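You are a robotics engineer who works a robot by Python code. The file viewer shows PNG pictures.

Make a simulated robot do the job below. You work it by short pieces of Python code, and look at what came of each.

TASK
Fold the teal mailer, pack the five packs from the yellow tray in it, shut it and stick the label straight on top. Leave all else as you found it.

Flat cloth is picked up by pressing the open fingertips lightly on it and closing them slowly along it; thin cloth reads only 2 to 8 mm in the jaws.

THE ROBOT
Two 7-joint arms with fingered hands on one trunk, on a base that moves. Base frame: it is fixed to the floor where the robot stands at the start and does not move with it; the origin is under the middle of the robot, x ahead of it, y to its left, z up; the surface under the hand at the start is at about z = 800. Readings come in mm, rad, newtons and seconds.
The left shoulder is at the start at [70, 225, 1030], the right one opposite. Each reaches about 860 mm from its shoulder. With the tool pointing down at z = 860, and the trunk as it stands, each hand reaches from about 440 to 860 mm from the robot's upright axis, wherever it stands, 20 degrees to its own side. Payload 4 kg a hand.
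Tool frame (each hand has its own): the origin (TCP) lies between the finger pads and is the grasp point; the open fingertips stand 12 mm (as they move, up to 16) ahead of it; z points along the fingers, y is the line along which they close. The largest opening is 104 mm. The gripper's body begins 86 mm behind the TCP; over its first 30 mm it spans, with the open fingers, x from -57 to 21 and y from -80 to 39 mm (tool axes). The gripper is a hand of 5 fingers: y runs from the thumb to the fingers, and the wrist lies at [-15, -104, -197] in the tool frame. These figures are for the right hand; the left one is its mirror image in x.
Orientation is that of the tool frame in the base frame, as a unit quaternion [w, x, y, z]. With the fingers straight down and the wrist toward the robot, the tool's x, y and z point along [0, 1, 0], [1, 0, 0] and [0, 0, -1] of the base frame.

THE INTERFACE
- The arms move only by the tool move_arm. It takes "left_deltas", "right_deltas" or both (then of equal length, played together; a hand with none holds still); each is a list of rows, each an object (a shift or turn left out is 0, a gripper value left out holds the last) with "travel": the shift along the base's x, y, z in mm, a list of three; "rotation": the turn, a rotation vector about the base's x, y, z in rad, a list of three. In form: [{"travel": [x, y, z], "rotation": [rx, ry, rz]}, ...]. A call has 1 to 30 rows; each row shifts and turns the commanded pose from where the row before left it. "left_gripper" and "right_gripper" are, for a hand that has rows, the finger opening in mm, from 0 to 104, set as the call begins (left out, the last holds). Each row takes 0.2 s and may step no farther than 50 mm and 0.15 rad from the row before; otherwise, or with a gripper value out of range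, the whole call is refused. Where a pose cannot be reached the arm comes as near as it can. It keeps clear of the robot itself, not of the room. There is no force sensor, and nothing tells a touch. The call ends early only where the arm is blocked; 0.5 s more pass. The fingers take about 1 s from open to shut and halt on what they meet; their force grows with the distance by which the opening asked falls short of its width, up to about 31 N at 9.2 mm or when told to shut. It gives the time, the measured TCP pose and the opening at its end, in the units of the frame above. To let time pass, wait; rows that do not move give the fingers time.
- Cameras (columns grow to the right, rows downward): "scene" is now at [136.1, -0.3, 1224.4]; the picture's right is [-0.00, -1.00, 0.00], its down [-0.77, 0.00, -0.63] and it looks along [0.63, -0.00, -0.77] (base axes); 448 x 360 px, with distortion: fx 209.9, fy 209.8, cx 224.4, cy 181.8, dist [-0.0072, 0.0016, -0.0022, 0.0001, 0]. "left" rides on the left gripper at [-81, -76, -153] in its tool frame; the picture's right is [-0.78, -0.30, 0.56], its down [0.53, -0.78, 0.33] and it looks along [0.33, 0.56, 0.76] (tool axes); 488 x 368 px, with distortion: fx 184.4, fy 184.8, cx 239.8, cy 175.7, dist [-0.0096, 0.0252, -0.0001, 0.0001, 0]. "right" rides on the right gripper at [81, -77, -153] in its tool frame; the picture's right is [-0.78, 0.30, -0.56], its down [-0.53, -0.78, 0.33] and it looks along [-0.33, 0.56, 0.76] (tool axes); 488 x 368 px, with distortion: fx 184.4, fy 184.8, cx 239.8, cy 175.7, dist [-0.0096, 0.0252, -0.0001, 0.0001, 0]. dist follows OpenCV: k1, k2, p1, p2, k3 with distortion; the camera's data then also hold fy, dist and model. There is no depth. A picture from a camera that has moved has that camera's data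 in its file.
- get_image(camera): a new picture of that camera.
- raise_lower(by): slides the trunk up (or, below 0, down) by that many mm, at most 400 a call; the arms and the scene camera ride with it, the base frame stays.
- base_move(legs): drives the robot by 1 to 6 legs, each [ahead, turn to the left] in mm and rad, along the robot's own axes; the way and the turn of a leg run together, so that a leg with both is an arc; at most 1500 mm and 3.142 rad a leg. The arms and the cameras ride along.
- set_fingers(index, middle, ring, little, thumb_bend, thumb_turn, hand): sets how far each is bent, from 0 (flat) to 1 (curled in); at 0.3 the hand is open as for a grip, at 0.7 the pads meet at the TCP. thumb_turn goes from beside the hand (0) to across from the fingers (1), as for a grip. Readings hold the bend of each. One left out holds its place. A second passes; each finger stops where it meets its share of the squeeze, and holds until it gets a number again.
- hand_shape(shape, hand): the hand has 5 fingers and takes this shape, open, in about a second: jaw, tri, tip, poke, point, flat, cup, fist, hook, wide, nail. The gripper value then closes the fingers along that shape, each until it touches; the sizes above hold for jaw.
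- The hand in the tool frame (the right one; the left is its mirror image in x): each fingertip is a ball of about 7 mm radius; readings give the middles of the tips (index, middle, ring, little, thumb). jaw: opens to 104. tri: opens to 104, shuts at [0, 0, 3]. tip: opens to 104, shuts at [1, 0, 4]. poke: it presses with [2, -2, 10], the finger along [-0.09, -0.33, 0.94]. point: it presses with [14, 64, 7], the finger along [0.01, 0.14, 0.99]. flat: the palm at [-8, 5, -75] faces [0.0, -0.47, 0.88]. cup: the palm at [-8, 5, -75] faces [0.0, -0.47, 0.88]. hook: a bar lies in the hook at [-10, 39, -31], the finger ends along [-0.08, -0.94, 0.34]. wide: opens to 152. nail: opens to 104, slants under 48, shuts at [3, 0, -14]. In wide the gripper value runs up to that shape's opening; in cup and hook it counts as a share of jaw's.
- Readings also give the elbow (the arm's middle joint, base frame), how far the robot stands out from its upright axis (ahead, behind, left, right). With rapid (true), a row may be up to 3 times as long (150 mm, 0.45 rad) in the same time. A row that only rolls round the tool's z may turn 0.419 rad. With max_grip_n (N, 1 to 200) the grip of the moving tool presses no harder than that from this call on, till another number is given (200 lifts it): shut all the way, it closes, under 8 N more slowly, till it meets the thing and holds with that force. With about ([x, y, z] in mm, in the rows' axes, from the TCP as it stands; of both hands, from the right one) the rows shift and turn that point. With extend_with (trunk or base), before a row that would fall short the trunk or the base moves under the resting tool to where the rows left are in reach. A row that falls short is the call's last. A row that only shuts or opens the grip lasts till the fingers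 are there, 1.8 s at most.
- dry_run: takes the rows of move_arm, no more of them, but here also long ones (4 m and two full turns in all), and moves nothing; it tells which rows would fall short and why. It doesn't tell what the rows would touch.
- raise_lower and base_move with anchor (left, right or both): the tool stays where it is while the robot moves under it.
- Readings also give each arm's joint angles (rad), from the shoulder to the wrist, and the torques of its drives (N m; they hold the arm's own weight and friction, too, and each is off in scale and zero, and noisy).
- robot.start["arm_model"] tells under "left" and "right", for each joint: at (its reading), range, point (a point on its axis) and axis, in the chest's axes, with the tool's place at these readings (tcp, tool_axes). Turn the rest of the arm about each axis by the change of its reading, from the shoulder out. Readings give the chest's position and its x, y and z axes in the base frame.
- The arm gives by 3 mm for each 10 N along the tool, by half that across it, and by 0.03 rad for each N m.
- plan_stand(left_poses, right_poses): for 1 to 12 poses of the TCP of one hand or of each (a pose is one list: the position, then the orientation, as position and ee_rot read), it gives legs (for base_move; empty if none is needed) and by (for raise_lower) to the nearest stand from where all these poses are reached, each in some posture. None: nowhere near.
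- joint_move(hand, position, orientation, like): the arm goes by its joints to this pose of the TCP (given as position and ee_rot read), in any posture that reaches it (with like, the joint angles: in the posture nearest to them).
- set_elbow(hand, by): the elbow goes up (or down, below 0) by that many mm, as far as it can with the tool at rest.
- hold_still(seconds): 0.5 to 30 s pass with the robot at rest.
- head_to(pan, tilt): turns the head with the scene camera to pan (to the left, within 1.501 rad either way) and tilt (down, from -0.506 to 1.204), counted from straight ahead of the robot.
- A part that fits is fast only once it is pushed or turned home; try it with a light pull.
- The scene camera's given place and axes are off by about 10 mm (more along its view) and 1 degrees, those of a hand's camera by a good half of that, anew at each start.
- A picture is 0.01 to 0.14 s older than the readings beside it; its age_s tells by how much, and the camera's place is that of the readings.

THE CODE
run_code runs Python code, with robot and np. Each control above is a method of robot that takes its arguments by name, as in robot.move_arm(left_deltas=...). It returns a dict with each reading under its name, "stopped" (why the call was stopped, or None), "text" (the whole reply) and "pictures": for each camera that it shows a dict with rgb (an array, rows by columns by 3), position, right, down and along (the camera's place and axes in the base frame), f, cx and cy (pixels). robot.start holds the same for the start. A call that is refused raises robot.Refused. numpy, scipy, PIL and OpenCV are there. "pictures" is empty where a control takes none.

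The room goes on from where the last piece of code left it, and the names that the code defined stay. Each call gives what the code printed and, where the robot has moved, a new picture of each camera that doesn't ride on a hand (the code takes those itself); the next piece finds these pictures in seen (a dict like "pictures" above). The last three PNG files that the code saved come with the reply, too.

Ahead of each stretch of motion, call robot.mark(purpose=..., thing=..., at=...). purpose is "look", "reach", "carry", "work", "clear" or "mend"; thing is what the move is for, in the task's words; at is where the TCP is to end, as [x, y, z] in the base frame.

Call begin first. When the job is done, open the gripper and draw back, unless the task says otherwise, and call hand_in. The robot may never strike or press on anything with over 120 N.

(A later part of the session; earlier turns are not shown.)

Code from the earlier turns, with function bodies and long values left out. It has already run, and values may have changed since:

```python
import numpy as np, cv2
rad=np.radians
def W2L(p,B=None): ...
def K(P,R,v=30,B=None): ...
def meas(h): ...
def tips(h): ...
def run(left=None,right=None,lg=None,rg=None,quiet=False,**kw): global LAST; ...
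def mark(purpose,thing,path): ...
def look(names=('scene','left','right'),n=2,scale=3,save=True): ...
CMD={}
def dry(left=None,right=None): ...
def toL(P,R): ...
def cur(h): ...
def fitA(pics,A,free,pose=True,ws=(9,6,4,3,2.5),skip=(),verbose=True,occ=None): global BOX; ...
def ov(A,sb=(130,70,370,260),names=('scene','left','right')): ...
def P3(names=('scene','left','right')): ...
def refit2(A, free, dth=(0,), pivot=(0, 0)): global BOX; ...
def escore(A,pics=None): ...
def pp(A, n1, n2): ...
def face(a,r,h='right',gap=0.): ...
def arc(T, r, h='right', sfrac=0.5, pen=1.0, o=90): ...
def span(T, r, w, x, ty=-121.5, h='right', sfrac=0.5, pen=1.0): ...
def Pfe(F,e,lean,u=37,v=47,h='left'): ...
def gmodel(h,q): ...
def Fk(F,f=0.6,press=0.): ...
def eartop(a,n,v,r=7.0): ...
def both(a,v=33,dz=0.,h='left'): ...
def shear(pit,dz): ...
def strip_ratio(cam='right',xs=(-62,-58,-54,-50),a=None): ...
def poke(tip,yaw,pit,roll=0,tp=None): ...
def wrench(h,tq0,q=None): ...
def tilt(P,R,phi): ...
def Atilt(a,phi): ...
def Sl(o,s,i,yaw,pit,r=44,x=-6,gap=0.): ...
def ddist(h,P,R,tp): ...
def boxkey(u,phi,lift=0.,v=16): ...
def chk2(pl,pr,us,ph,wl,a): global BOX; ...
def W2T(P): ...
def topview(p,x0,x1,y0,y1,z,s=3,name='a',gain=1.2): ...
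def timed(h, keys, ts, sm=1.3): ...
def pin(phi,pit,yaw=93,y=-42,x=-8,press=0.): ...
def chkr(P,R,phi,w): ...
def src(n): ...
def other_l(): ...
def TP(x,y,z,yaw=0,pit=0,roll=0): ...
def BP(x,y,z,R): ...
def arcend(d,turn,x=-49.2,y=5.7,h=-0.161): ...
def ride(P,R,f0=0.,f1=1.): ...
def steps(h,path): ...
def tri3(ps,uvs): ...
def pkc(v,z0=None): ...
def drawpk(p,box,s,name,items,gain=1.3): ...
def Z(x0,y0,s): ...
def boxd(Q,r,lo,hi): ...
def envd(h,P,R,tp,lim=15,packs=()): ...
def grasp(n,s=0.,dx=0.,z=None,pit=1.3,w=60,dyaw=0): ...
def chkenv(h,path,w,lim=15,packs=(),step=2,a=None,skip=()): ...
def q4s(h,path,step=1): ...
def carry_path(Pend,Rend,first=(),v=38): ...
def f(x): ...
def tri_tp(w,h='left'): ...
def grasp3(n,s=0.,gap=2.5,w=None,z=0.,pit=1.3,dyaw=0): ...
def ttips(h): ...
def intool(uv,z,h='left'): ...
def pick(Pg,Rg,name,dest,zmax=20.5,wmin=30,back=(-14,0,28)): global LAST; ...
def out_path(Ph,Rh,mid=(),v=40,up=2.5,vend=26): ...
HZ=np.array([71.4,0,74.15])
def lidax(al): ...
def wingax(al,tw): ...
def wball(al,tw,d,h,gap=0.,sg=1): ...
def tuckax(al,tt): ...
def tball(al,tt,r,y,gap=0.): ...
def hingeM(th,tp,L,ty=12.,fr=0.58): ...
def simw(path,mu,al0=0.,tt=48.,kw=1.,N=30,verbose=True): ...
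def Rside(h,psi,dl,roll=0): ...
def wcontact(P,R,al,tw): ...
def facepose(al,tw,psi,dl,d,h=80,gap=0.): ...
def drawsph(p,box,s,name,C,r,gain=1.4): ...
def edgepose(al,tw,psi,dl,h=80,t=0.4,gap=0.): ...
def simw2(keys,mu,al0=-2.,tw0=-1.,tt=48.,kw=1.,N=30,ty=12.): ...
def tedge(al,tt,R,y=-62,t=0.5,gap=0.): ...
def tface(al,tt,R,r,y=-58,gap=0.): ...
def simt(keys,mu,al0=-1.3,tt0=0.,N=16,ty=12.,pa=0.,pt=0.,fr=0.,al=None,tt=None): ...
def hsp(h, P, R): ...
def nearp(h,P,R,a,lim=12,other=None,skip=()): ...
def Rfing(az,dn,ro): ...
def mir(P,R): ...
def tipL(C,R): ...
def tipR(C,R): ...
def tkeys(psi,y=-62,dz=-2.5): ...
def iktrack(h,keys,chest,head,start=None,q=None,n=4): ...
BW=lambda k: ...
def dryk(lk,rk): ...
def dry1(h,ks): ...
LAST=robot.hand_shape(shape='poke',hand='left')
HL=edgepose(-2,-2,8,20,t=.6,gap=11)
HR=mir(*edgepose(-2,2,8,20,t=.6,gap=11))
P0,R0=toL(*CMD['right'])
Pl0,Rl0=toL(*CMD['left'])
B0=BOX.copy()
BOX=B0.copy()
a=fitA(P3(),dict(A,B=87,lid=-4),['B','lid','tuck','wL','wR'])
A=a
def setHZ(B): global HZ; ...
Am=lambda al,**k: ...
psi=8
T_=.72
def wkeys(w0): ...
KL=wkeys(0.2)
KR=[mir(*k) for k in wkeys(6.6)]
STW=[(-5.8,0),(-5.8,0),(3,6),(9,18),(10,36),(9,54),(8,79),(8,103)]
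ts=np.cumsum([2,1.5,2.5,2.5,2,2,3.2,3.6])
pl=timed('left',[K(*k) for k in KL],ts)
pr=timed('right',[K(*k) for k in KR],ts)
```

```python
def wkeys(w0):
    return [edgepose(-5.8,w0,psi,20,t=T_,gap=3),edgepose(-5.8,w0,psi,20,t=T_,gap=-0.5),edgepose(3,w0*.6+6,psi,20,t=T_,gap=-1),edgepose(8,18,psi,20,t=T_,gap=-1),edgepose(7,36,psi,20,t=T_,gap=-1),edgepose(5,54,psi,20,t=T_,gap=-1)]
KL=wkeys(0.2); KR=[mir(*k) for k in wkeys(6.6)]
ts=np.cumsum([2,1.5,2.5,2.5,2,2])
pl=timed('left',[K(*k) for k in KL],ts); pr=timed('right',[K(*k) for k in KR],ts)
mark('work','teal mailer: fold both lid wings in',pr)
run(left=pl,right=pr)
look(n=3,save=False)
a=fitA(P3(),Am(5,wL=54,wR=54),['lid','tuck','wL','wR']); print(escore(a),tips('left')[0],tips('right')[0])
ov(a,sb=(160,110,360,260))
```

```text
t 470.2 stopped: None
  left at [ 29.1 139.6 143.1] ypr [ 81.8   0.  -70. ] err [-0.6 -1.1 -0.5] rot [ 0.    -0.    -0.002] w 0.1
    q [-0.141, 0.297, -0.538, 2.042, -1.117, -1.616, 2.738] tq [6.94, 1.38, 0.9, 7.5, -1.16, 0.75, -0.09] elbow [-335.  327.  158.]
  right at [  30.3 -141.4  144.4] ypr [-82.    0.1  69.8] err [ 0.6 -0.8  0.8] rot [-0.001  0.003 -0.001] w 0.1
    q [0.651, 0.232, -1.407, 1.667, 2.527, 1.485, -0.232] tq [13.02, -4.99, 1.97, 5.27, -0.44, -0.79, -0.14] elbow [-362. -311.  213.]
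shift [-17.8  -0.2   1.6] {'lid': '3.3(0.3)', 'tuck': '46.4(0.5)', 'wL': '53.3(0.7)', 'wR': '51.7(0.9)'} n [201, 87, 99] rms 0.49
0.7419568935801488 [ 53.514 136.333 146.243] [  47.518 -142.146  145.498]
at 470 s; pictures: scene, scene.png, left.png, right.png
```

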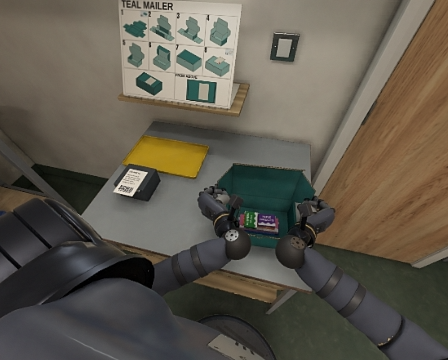

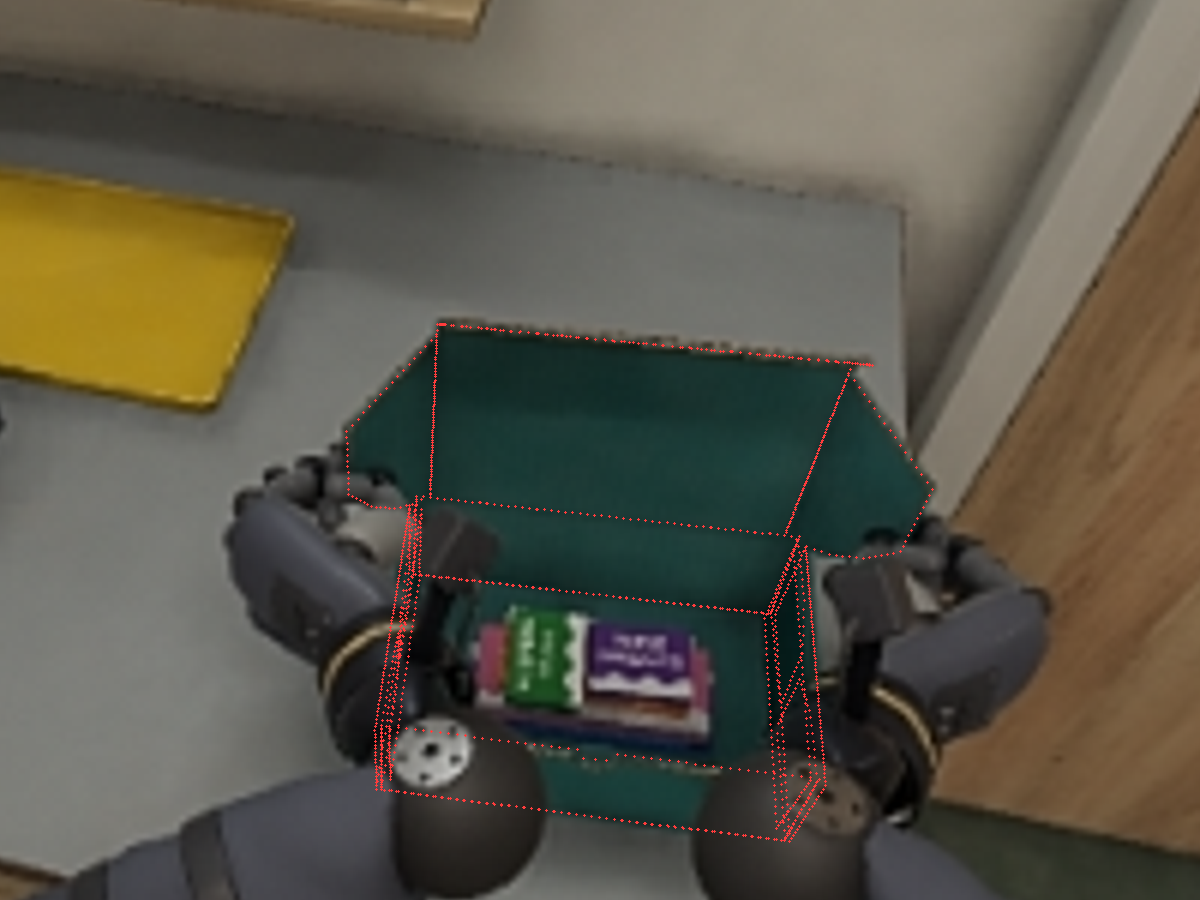

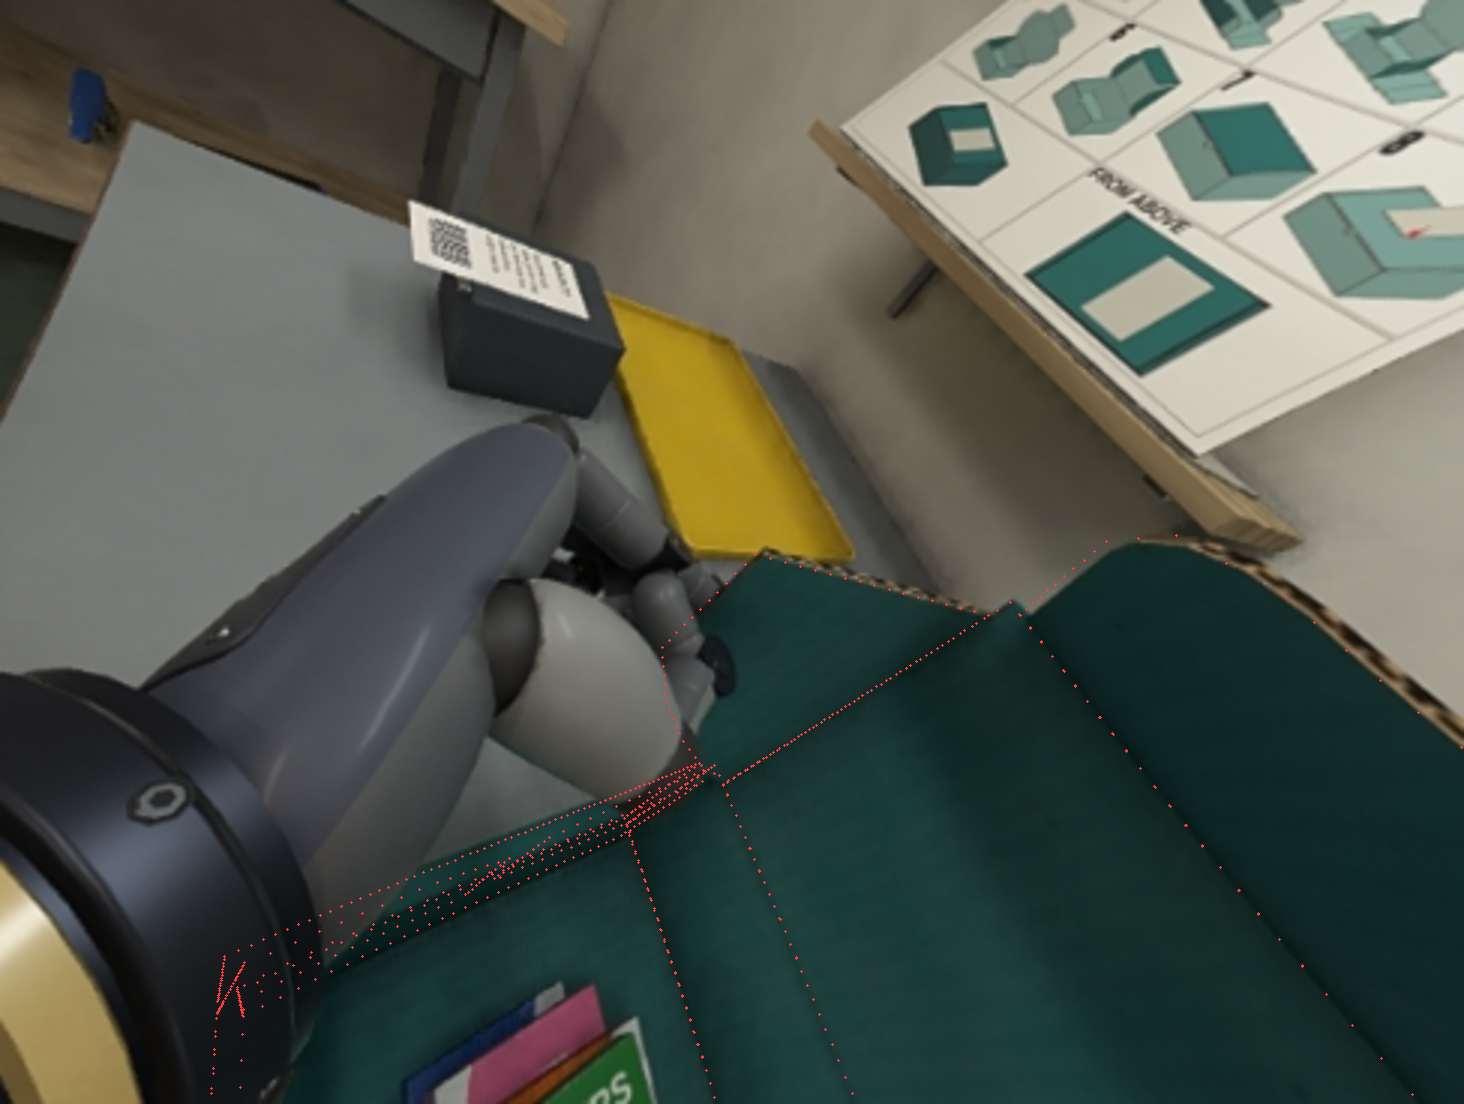

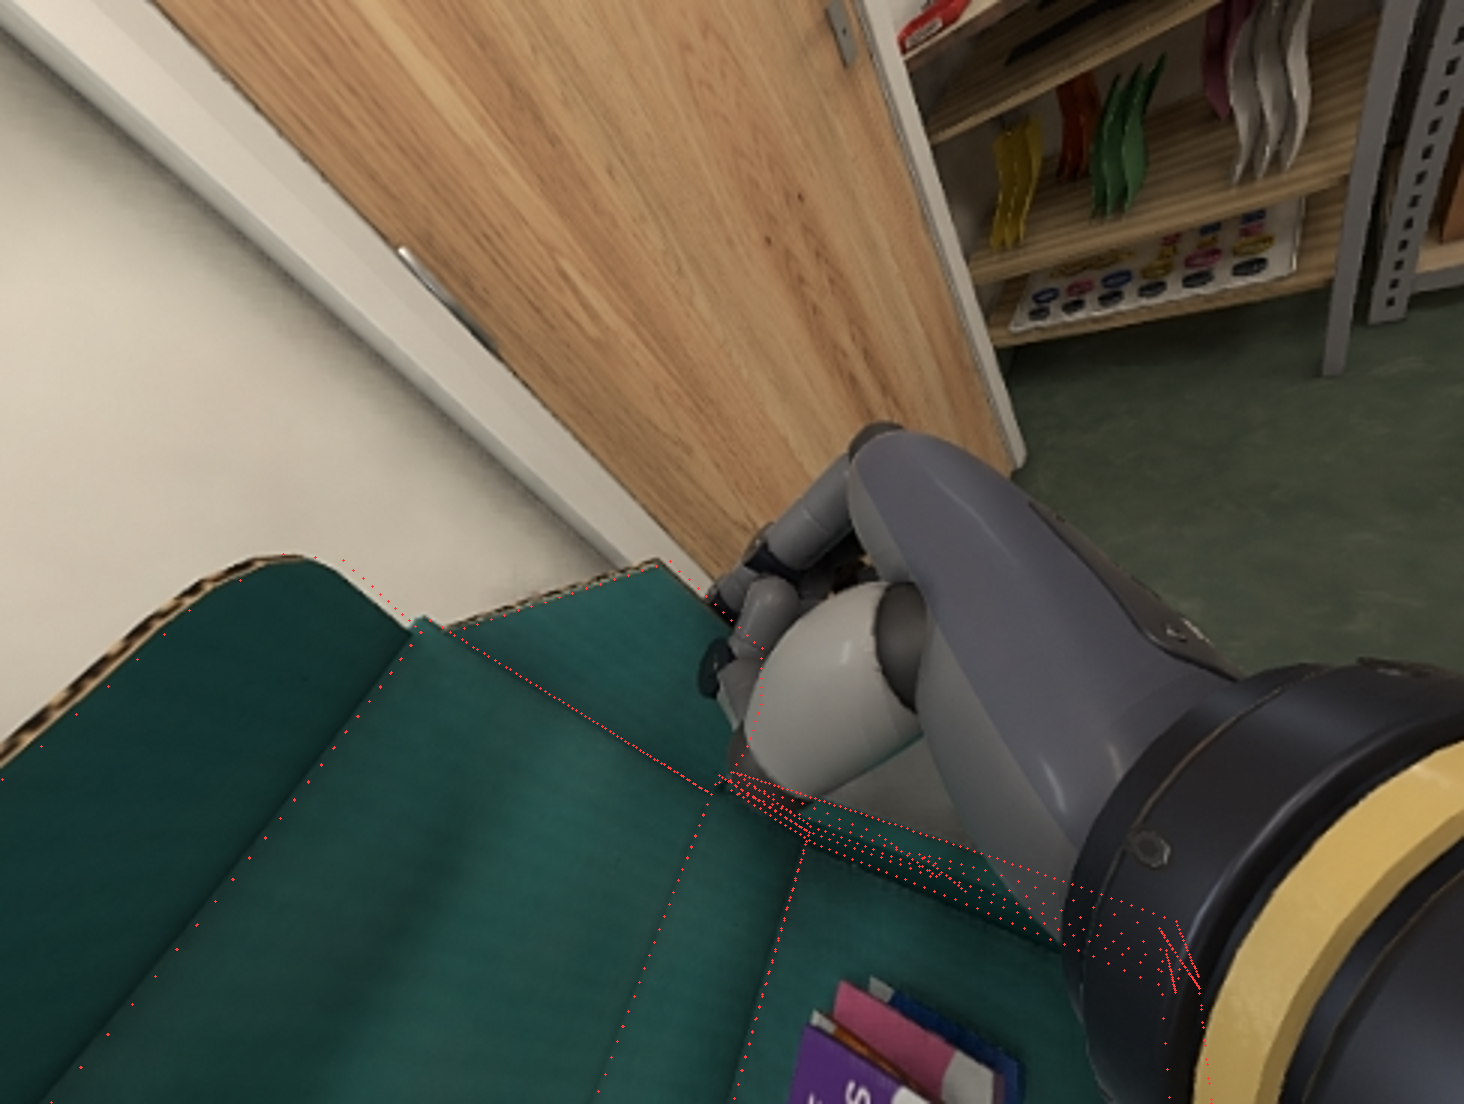

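```python
a=refit2(a,['B','lid','tuck','wL','wR'],dth=(-2,-1,0,1)); print(escore(a),BOX,tips('left')[0],tips('right')[0])
a=fitA(P3(),a,['B','lid','tuck','wL','wR'],ws=(4,3,2.5)); print(escore(a))
ov(a,sb=(160,110,360,260),names=('scene',))
setHZ(a['B']); al=a['lid']-(90-a['B'])
for h,k,sg in (('left','wL',1),('right','wR',-1)):
    C=tips(h)[0]*[1,sg,1]; B_=np.array(wingax(al,a[k])); print(h,(B_@(C-HZ-[0,101.6,0])).round(1),toL(*CMD[h])[0].round(1),al)
```

```text
-2 -3.2 0.749
-1 -3.2 0.746
0 -3.1 0.748
1 -2.9 0.755
shift [-0.2 -0.  -0. ] {'B': '84.3(2.7)', 'lid': '3.0(4.0)', 'tuck': '46.7(1.5)', 'wL': '53.8(1.2)', 'wR': '52.3(1.4)'} n [187, 78, 99] rms 0.47
0.7515621484700674 [ 514.554 -124.048  800.5     -0.051] [ 54.453 135.976 146.243] [  46.709 -142.459  145.498]
shift [0.  0.  0.1] {'B': '84.2(2.7)', 'lid': '3.1(4.0)', 'tuck': '46.7(1.5)', 'wL': '53.7(1.2)', 'wR': '52.2(1.4)'} n [186, 76, 98] rms 0.47
0.755802748518132
left [ 71.2  42.5 -11.3] [ 52.5 139.1 143.6] -2.692794494890389
right [ 70.1  53.2 -10.5] [  42.6 -142.1  143.6] -2.692794494890389
at 470 s; pictures: scene.png
```

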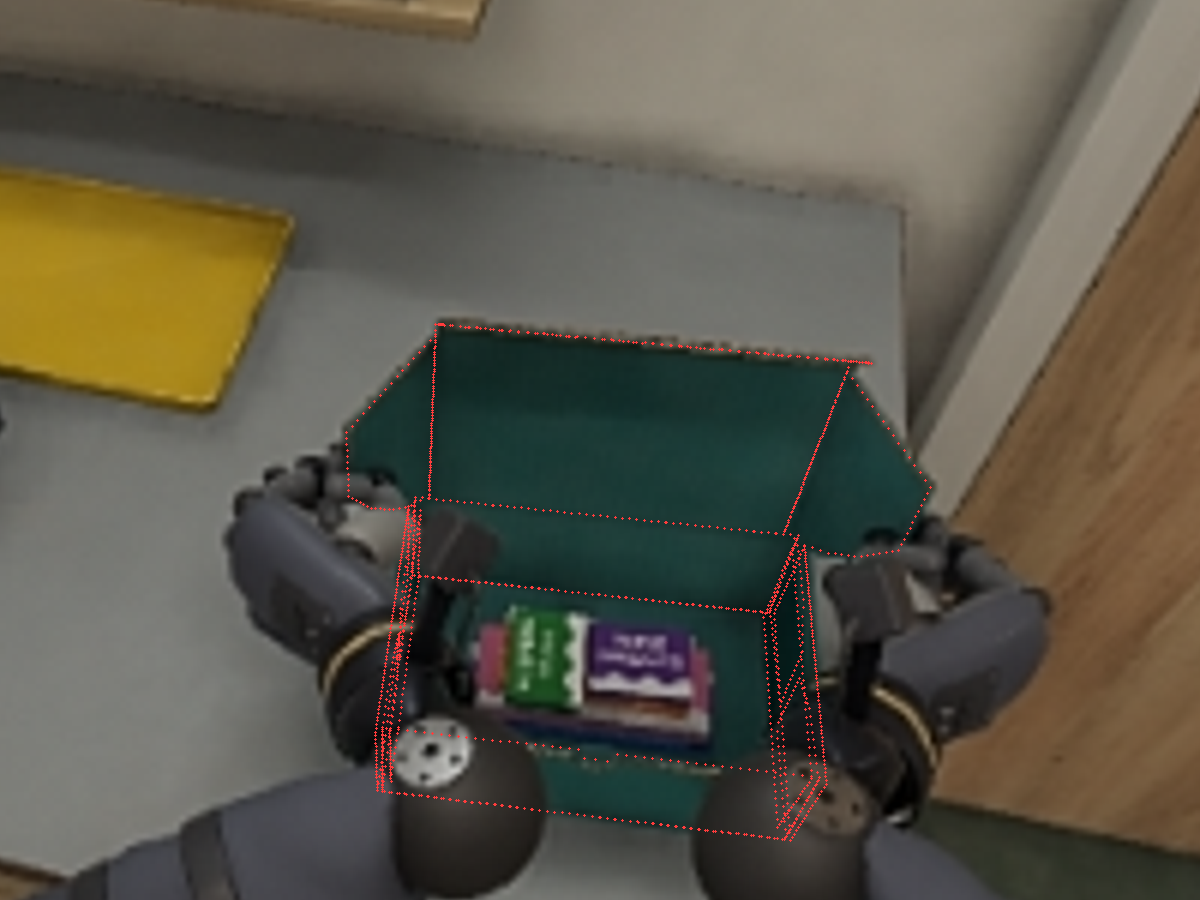

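```python
A=a; Am=lambda al,**k:dict(A,lid=al+(90-A['B']),**k)
SW=[(-1.5,67),(0,86),(2,105)]
KL=[facepose(al,tw,ps,dl,d,71,gap=g) for (al,tw),ps,dl,d,g in zip(SW,(11,27,42),(20,22,25),(42,38,34),(0,-1.5,-2.5))]
KR=[mir(*facepose(al,tw,ps,dl,d,70.5,gap=g)) for (al,tw),ps,dl,d,g in zip(SW,(18,42,64),(20,22,25),(52,46.5,41.5),(0,-1.5,-2.5))]
SL=[(18,105),(34,105),(50,105)]
KL2=[facepose(al,tw,42,dl,34,71,gap=-2.5) for (al,tw),dl in zip(SL,(26,28,30))]; KR2=[mir(*facepose(al,tw,64,dl,41.5,70.5,gap=-2.5)) for (al,tw),dl in zip(SL,(26,28,30))]
for (Pl_,Rl_),(Pr_,Rr_),(al,tw) in zip(KL+KL2,KR+KR2,SW+SL):
    a_=Am(al,wL=tw,wR=tw); print(Pl_.round(),nearp('left',Pl_,Rl_,a_,14),'|',Pr_.round(),nearp('right',Pr_,Rr_,a_,14,other=hsp('left',Pl_,Rl_)),pp(a_,'wL','iL')[0])
ts=np.cumsum([2.2,3.3,3.3]); ts2=np.cumsum([2.2,3.3,3.3,3,3,3])
pl=timed('left',[K(*k) for k in KL+KL2],ts2); pr=timed('right',[K(*k) for k in KR+KR2],ts2); print(steps('left',pl),steps('right',pr)); dry(left=pl,right=pr)
```

```text
[ 41. 126. 145.] ['wL~tip0 0', 'wL~tip4 9'] | [  32. -131.  145.] ['wR~tip0 -0'] 3.0
[ 38. 113. 144.] ['wL~tip0 -1', 'wL~tip_ip 8'] | [  30. -114.  144.] ['wR~tip0 -1'] 3.6
[ 39. 101. 143.] ['wL~tip0 -3'] | [  33. -100.  142.] ['wR~tip0 -2'] 5.2
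[ 21. 101. 130.] ['wL~tip0 -2', 'wL~tph 13'] | [  16. -100.  128.] ['wR~tip0 -2'] 4.0
[  8. 101. 113.] ['wL~tip0 -2', 'wL~tmcp 9'] | [   3. -100.  109.] ['wR~tip0 -2'] 3.7
[ -1. 101.  93.] ['wL~tip0 -2', 'wL~tip_ip 6', 'sL~tip0 12', 'iL~tip0 12'] | [  -4. -100.   87.] ['wR~tip0 -2', 'oR~tip0 13', 'sR~tip0 8', 'iR~tip0 8'] 3.7
(7.4, 0.085) (7.6, 0.127)
dry 20 rows: every row is in reach
at 470 s; pictures: scene
```

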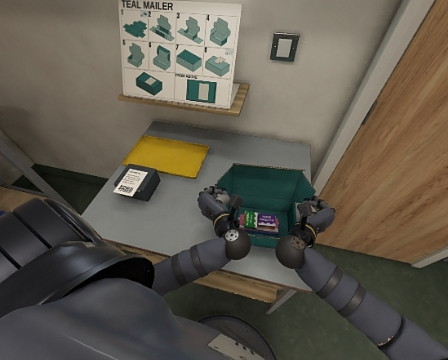

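```python
KL=[facepose(al,tw,ps,dl,d,71,gap=g) for (al,tw),ps,dl,d,g in zip(SW,(14,31,48),(20,22,25),(42,37.5,33.5),(0,-1.5,-2.5))]
pl=timed('left',[K(*k) for k in KL],ts); pr=timed('right',[K(*k) for k in KR],ts); print(steps('left',pl),steps('right',pr))
run(left=pl,right=pr)
look(n=3,save=False)
a=fitA(P3(),Am(2,wL=103,wR=103),['lid','tuck','wL','wR']); print(escore(a),tips('left')[0],tips('right')[0])
ov(a,sb=(160,110,360,260))
al=a['lid']-(90-a['B'])
for h,k,sg in (('left','wL',1),('right','wR',-1)):
    C=tips(h)[0]*[1,sg,1]; B_=np.array(wingax(al,a[k])); print(h,(B_@(C-HZ-[0,101.6,0])).round(1),toL(*CMD[h])[0].round(1),al)
```

```text
(7.3, 0.091) (6.7, 0.127)
t 472.6 stopped: None
  left at [ 39.1 101.2 144. ] ypr [ 42.2  -0.4 -65. ] err [-0.8 -0.1  0.8] rot [-0.002  0.002 -0.004] w 0.1
    q [-0.264, 0.738, -0.532, 2.246, -0.737, -1.127, 2.681] tq [3.83, 7.85, 3.4, 8.33, -0.96, 0.99, -0.12] elbow [-271.  461.  225.]
  right at [  33.1 -102.   142.6] ypr [-26.1  -0.1  65.4] err [ 0.  -2.1  0.2] rot [ 0.006 -0.002  0.   ] w 0.1
    q [1.025, 0.576, -1.679, 1.681, 2.709, 0.33, -0.246] tq [16.03, -0.65, 4.23, 3.9, -0.21, -0.43, -0.11] elbow [-363. -414.  323.]
shift [-7.5 -2.3 -0.1] {'lid': '3.2(0.1)', 'tuck': '47.2(0.3)', 'wL': '101.7(0.4)', 'wR': '115.8(0.3)'} n [431, 227, 271] rms 0.47
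0.8474290051924241 [ 48.651 101.065 144.762] [ 41.295 -95.933 144.377]
left [69.5 32.7 -6.2] [ 47.2 103.7 143.2] -2.6227157966773995
right [ 68.8  39.  -12.6] [ 40.7 -97.5 142.4] -2.6227157966773995
at 473 s; pictures: scene, scene.png, left.png, right.png
```

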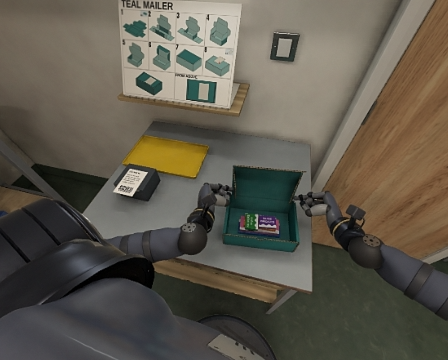

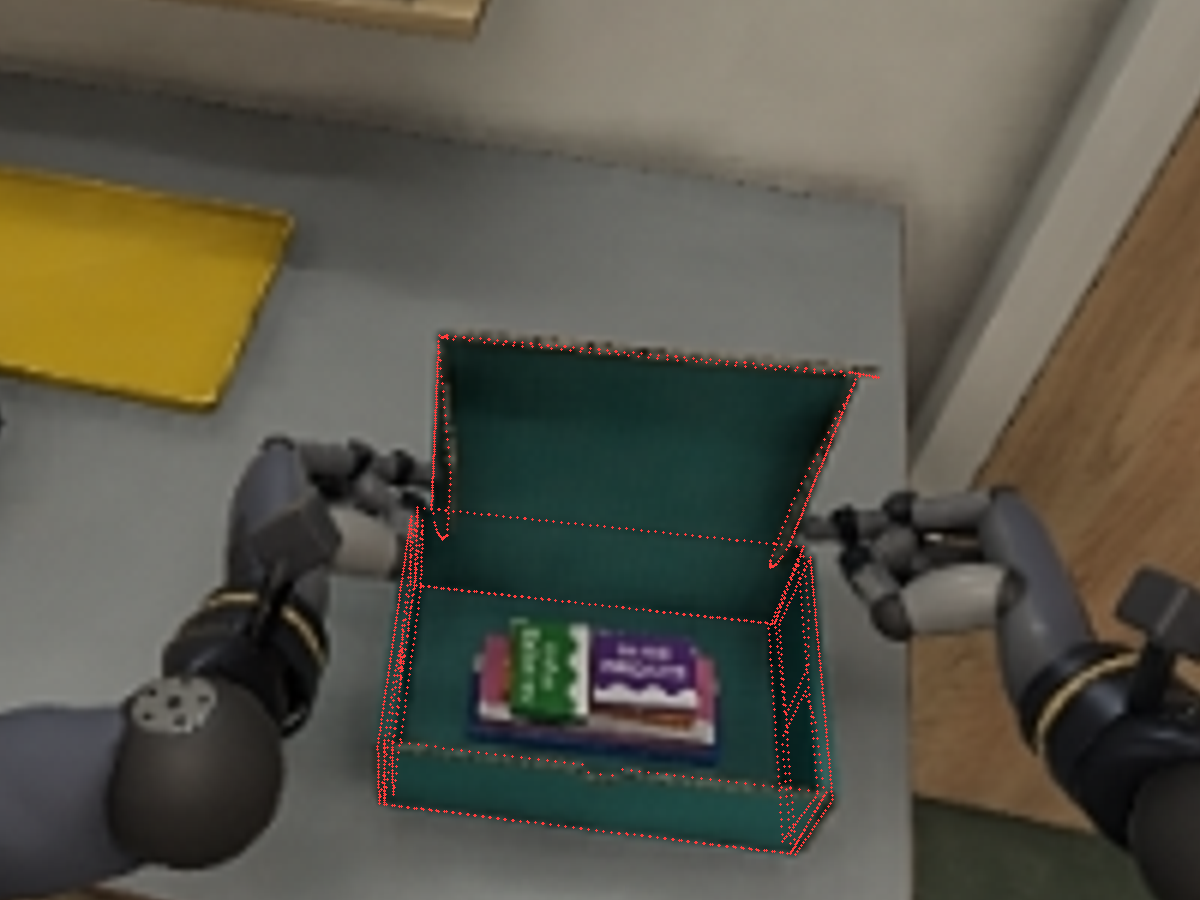

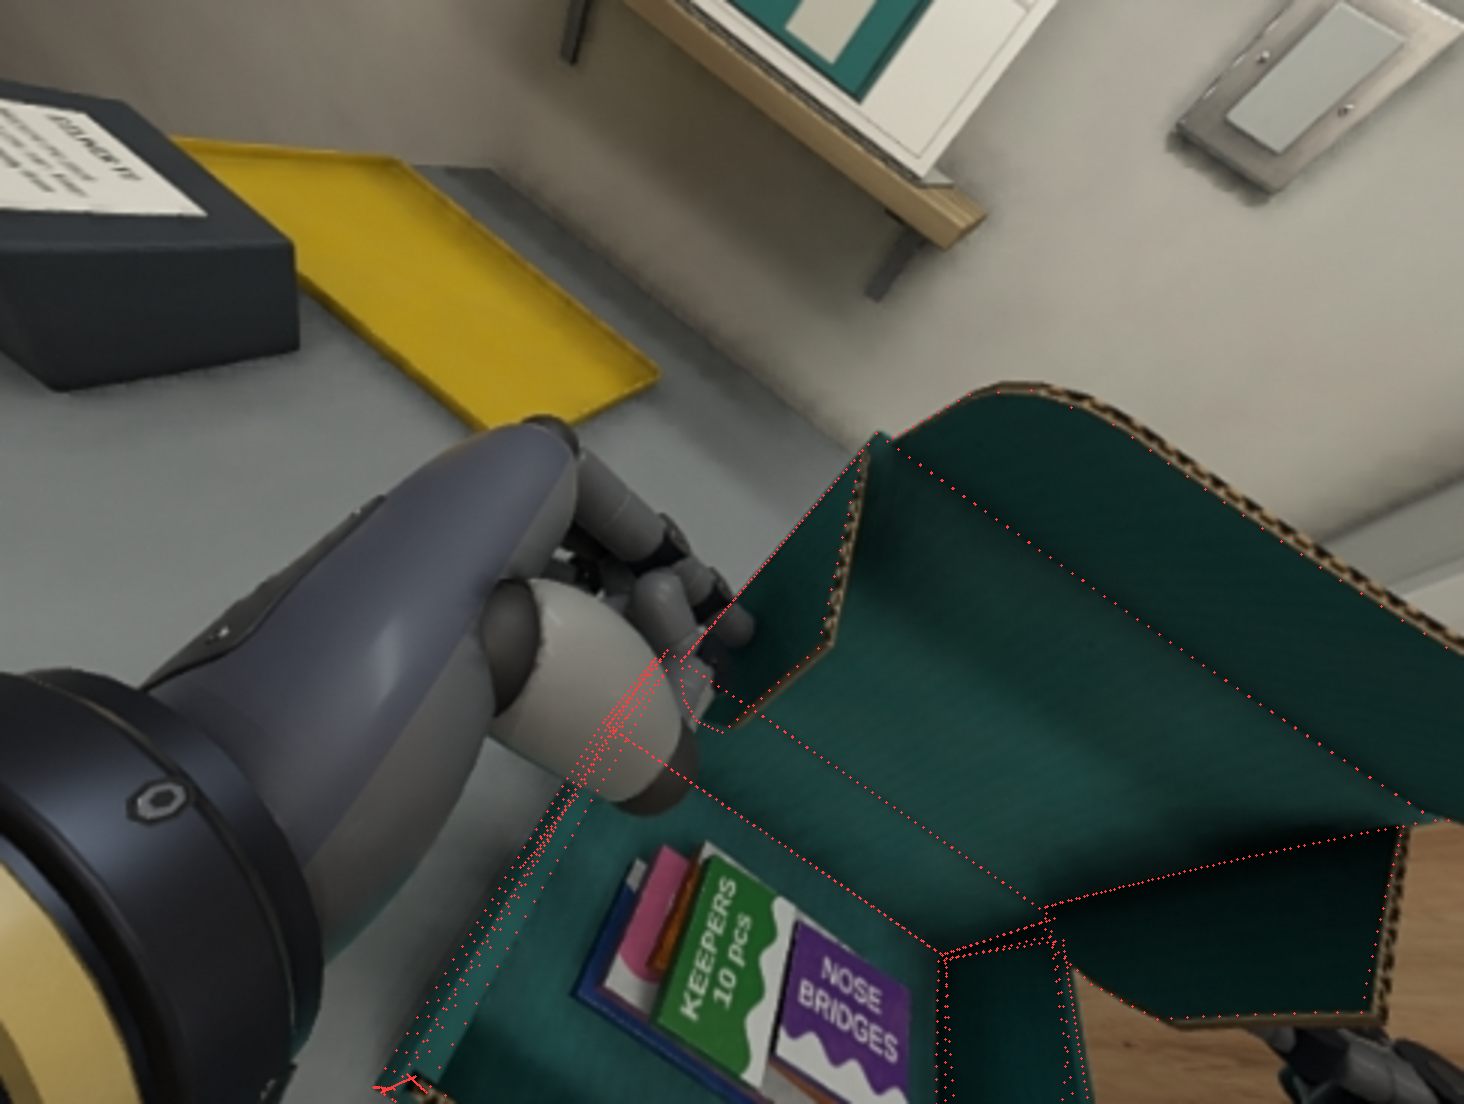

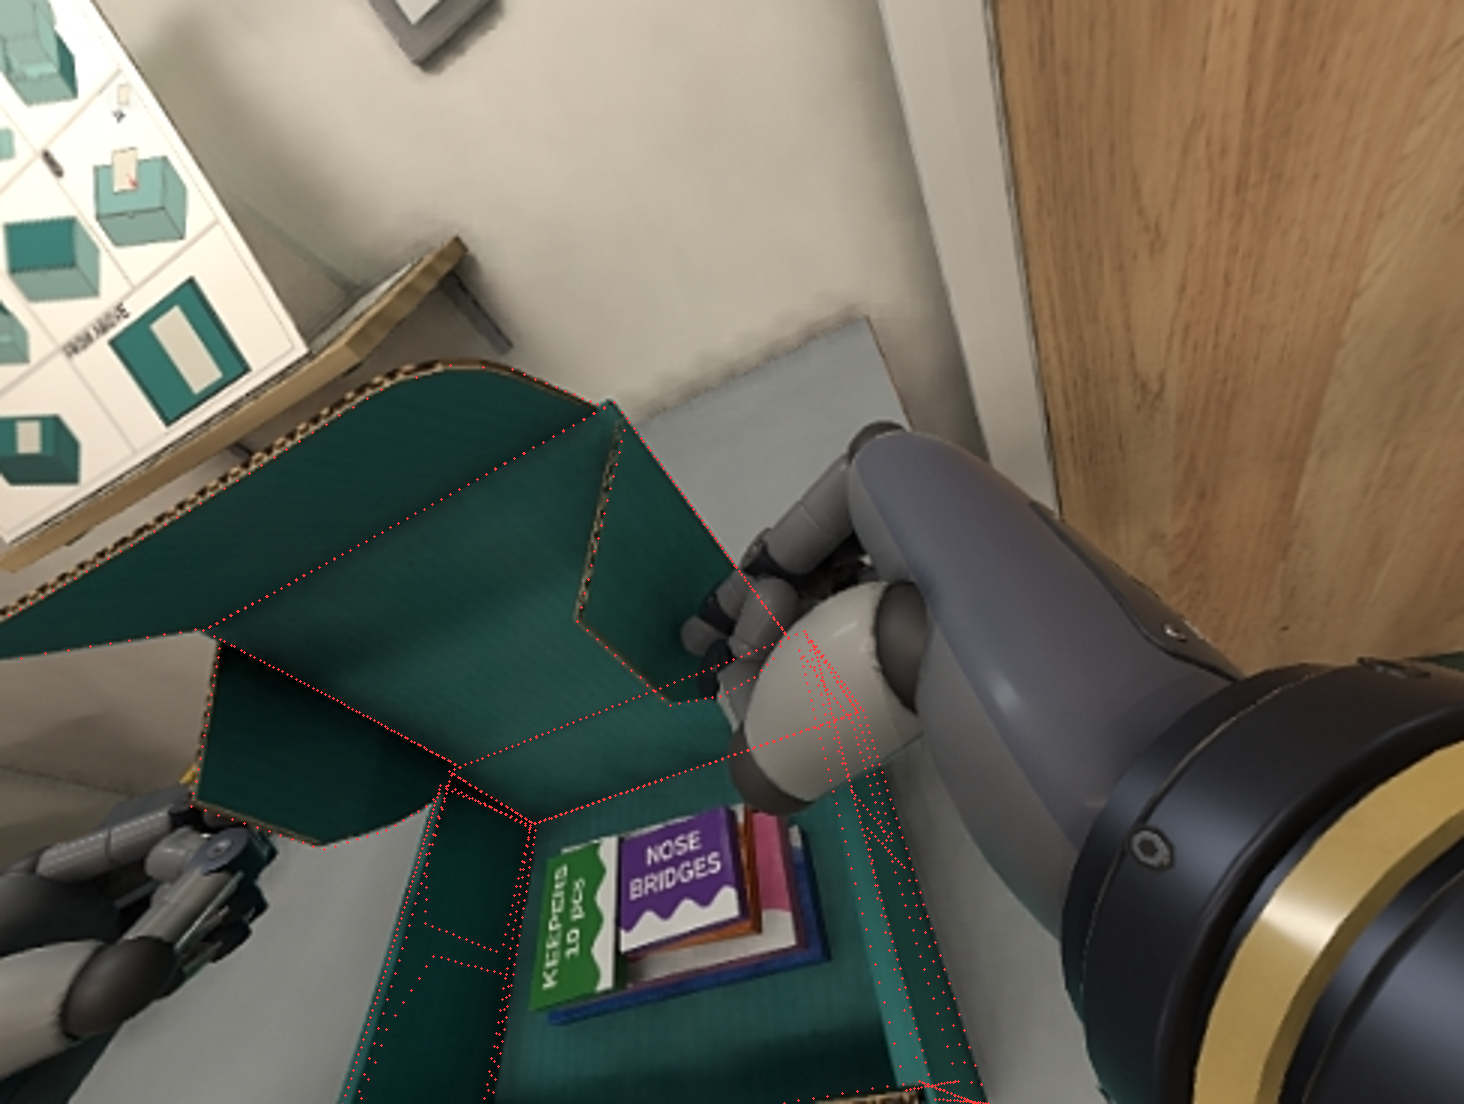

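```python
import inspect
A=a
look(); ov(A,sb=(160,110,360,260))
for h in('left','right'): print(h,np.round(W2L(CMD[h][0]) ,1) if callable(W2L) else None)
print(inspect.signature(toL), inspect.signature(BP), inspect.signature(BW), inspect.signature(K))
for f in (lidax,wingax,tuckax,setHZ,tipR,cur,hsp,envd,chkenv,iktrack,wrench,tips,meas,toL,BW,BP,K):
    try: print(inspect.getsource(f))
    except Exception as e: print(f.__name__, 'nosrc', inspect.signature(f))
```

```text
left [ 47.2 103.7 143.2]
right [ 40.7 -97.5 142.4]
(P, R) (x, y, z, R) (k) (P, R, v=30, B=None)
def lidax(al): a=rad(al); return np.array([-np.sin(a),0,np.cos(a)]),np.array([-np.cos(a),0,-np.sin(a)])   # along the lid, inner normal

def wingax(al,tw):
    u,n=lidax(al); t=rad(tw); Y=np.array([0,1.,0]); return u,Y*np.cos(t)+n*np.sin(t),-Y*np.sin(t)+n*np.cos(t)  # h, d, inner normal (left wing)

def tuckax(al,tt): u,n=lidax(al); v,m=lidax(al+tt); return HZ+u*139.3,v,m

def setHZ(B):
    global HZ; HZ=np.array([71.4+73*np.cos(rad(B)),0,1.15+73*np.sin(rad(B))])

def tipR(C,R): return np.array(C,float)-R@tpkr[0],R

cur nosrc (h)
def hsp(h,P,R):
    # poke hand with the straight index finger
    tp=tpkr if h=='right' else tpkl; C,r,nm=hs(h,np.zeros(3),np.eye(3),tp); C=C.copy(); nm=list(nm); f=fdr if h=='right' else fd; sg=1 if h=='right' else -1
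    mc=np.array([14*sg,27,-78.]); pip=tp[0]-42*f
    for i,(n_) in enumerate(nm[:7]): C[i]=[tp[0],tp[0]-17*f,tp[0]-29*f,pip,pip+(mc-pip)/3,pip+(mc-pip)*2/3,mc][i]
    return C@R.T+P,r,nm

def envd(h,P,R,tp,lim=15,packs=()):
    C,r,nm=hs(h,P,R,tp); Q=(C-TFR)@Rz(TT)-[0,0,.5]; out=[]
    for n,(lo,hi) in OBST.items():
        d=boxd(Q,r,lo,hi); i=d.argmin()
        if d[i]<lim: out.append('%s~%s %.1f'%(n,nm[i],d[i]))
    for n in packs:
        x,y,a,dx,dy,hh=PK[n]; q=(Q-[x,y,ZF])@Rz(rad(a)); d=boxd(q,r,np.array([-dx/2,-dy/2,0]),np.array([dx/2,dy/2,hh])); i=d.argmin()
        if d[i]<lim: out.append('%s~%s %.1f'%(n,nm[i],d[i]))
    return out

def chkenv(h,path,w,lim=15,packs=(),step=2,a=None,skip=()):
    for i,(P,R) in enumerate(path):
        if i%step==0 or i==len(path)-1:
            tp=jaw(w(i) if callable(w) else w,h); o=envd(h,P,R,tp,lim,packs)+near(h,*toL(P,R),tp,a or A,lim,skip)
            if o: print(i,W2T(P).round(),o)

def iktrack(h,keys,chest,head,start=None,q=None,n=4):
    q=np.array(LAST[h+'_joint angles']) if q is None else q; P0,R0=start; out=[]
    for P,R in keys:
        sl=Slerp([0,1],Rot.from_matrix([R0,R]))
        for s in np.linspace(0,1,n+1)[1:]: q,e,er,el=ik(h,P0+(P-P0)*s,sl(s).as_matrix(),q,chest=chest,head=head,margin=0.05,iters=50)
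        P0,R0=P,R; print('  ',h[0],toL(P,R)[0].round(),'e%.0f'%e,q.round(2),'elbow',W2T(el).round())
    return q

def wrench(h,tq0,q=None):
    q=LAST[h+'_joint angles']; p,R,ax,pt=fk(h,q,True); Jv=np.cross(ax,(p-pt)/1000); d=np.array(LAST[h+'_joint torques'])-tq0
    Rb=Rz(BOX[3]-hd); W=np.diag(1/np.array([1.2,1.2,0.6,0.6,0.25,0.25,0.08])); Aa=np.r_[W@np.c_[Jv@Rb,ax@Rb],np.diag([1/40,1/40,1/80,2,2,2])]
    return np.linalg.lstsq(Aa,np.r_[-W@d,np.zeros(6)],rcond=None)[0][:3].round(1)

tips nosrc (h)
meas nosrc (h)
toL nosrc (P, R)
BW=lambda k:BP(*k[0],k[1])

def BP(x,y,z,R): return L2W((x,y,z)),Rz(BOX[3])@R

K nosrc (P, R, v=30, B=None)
at 473 s; pictures: scene.png, left.png, right.png
```

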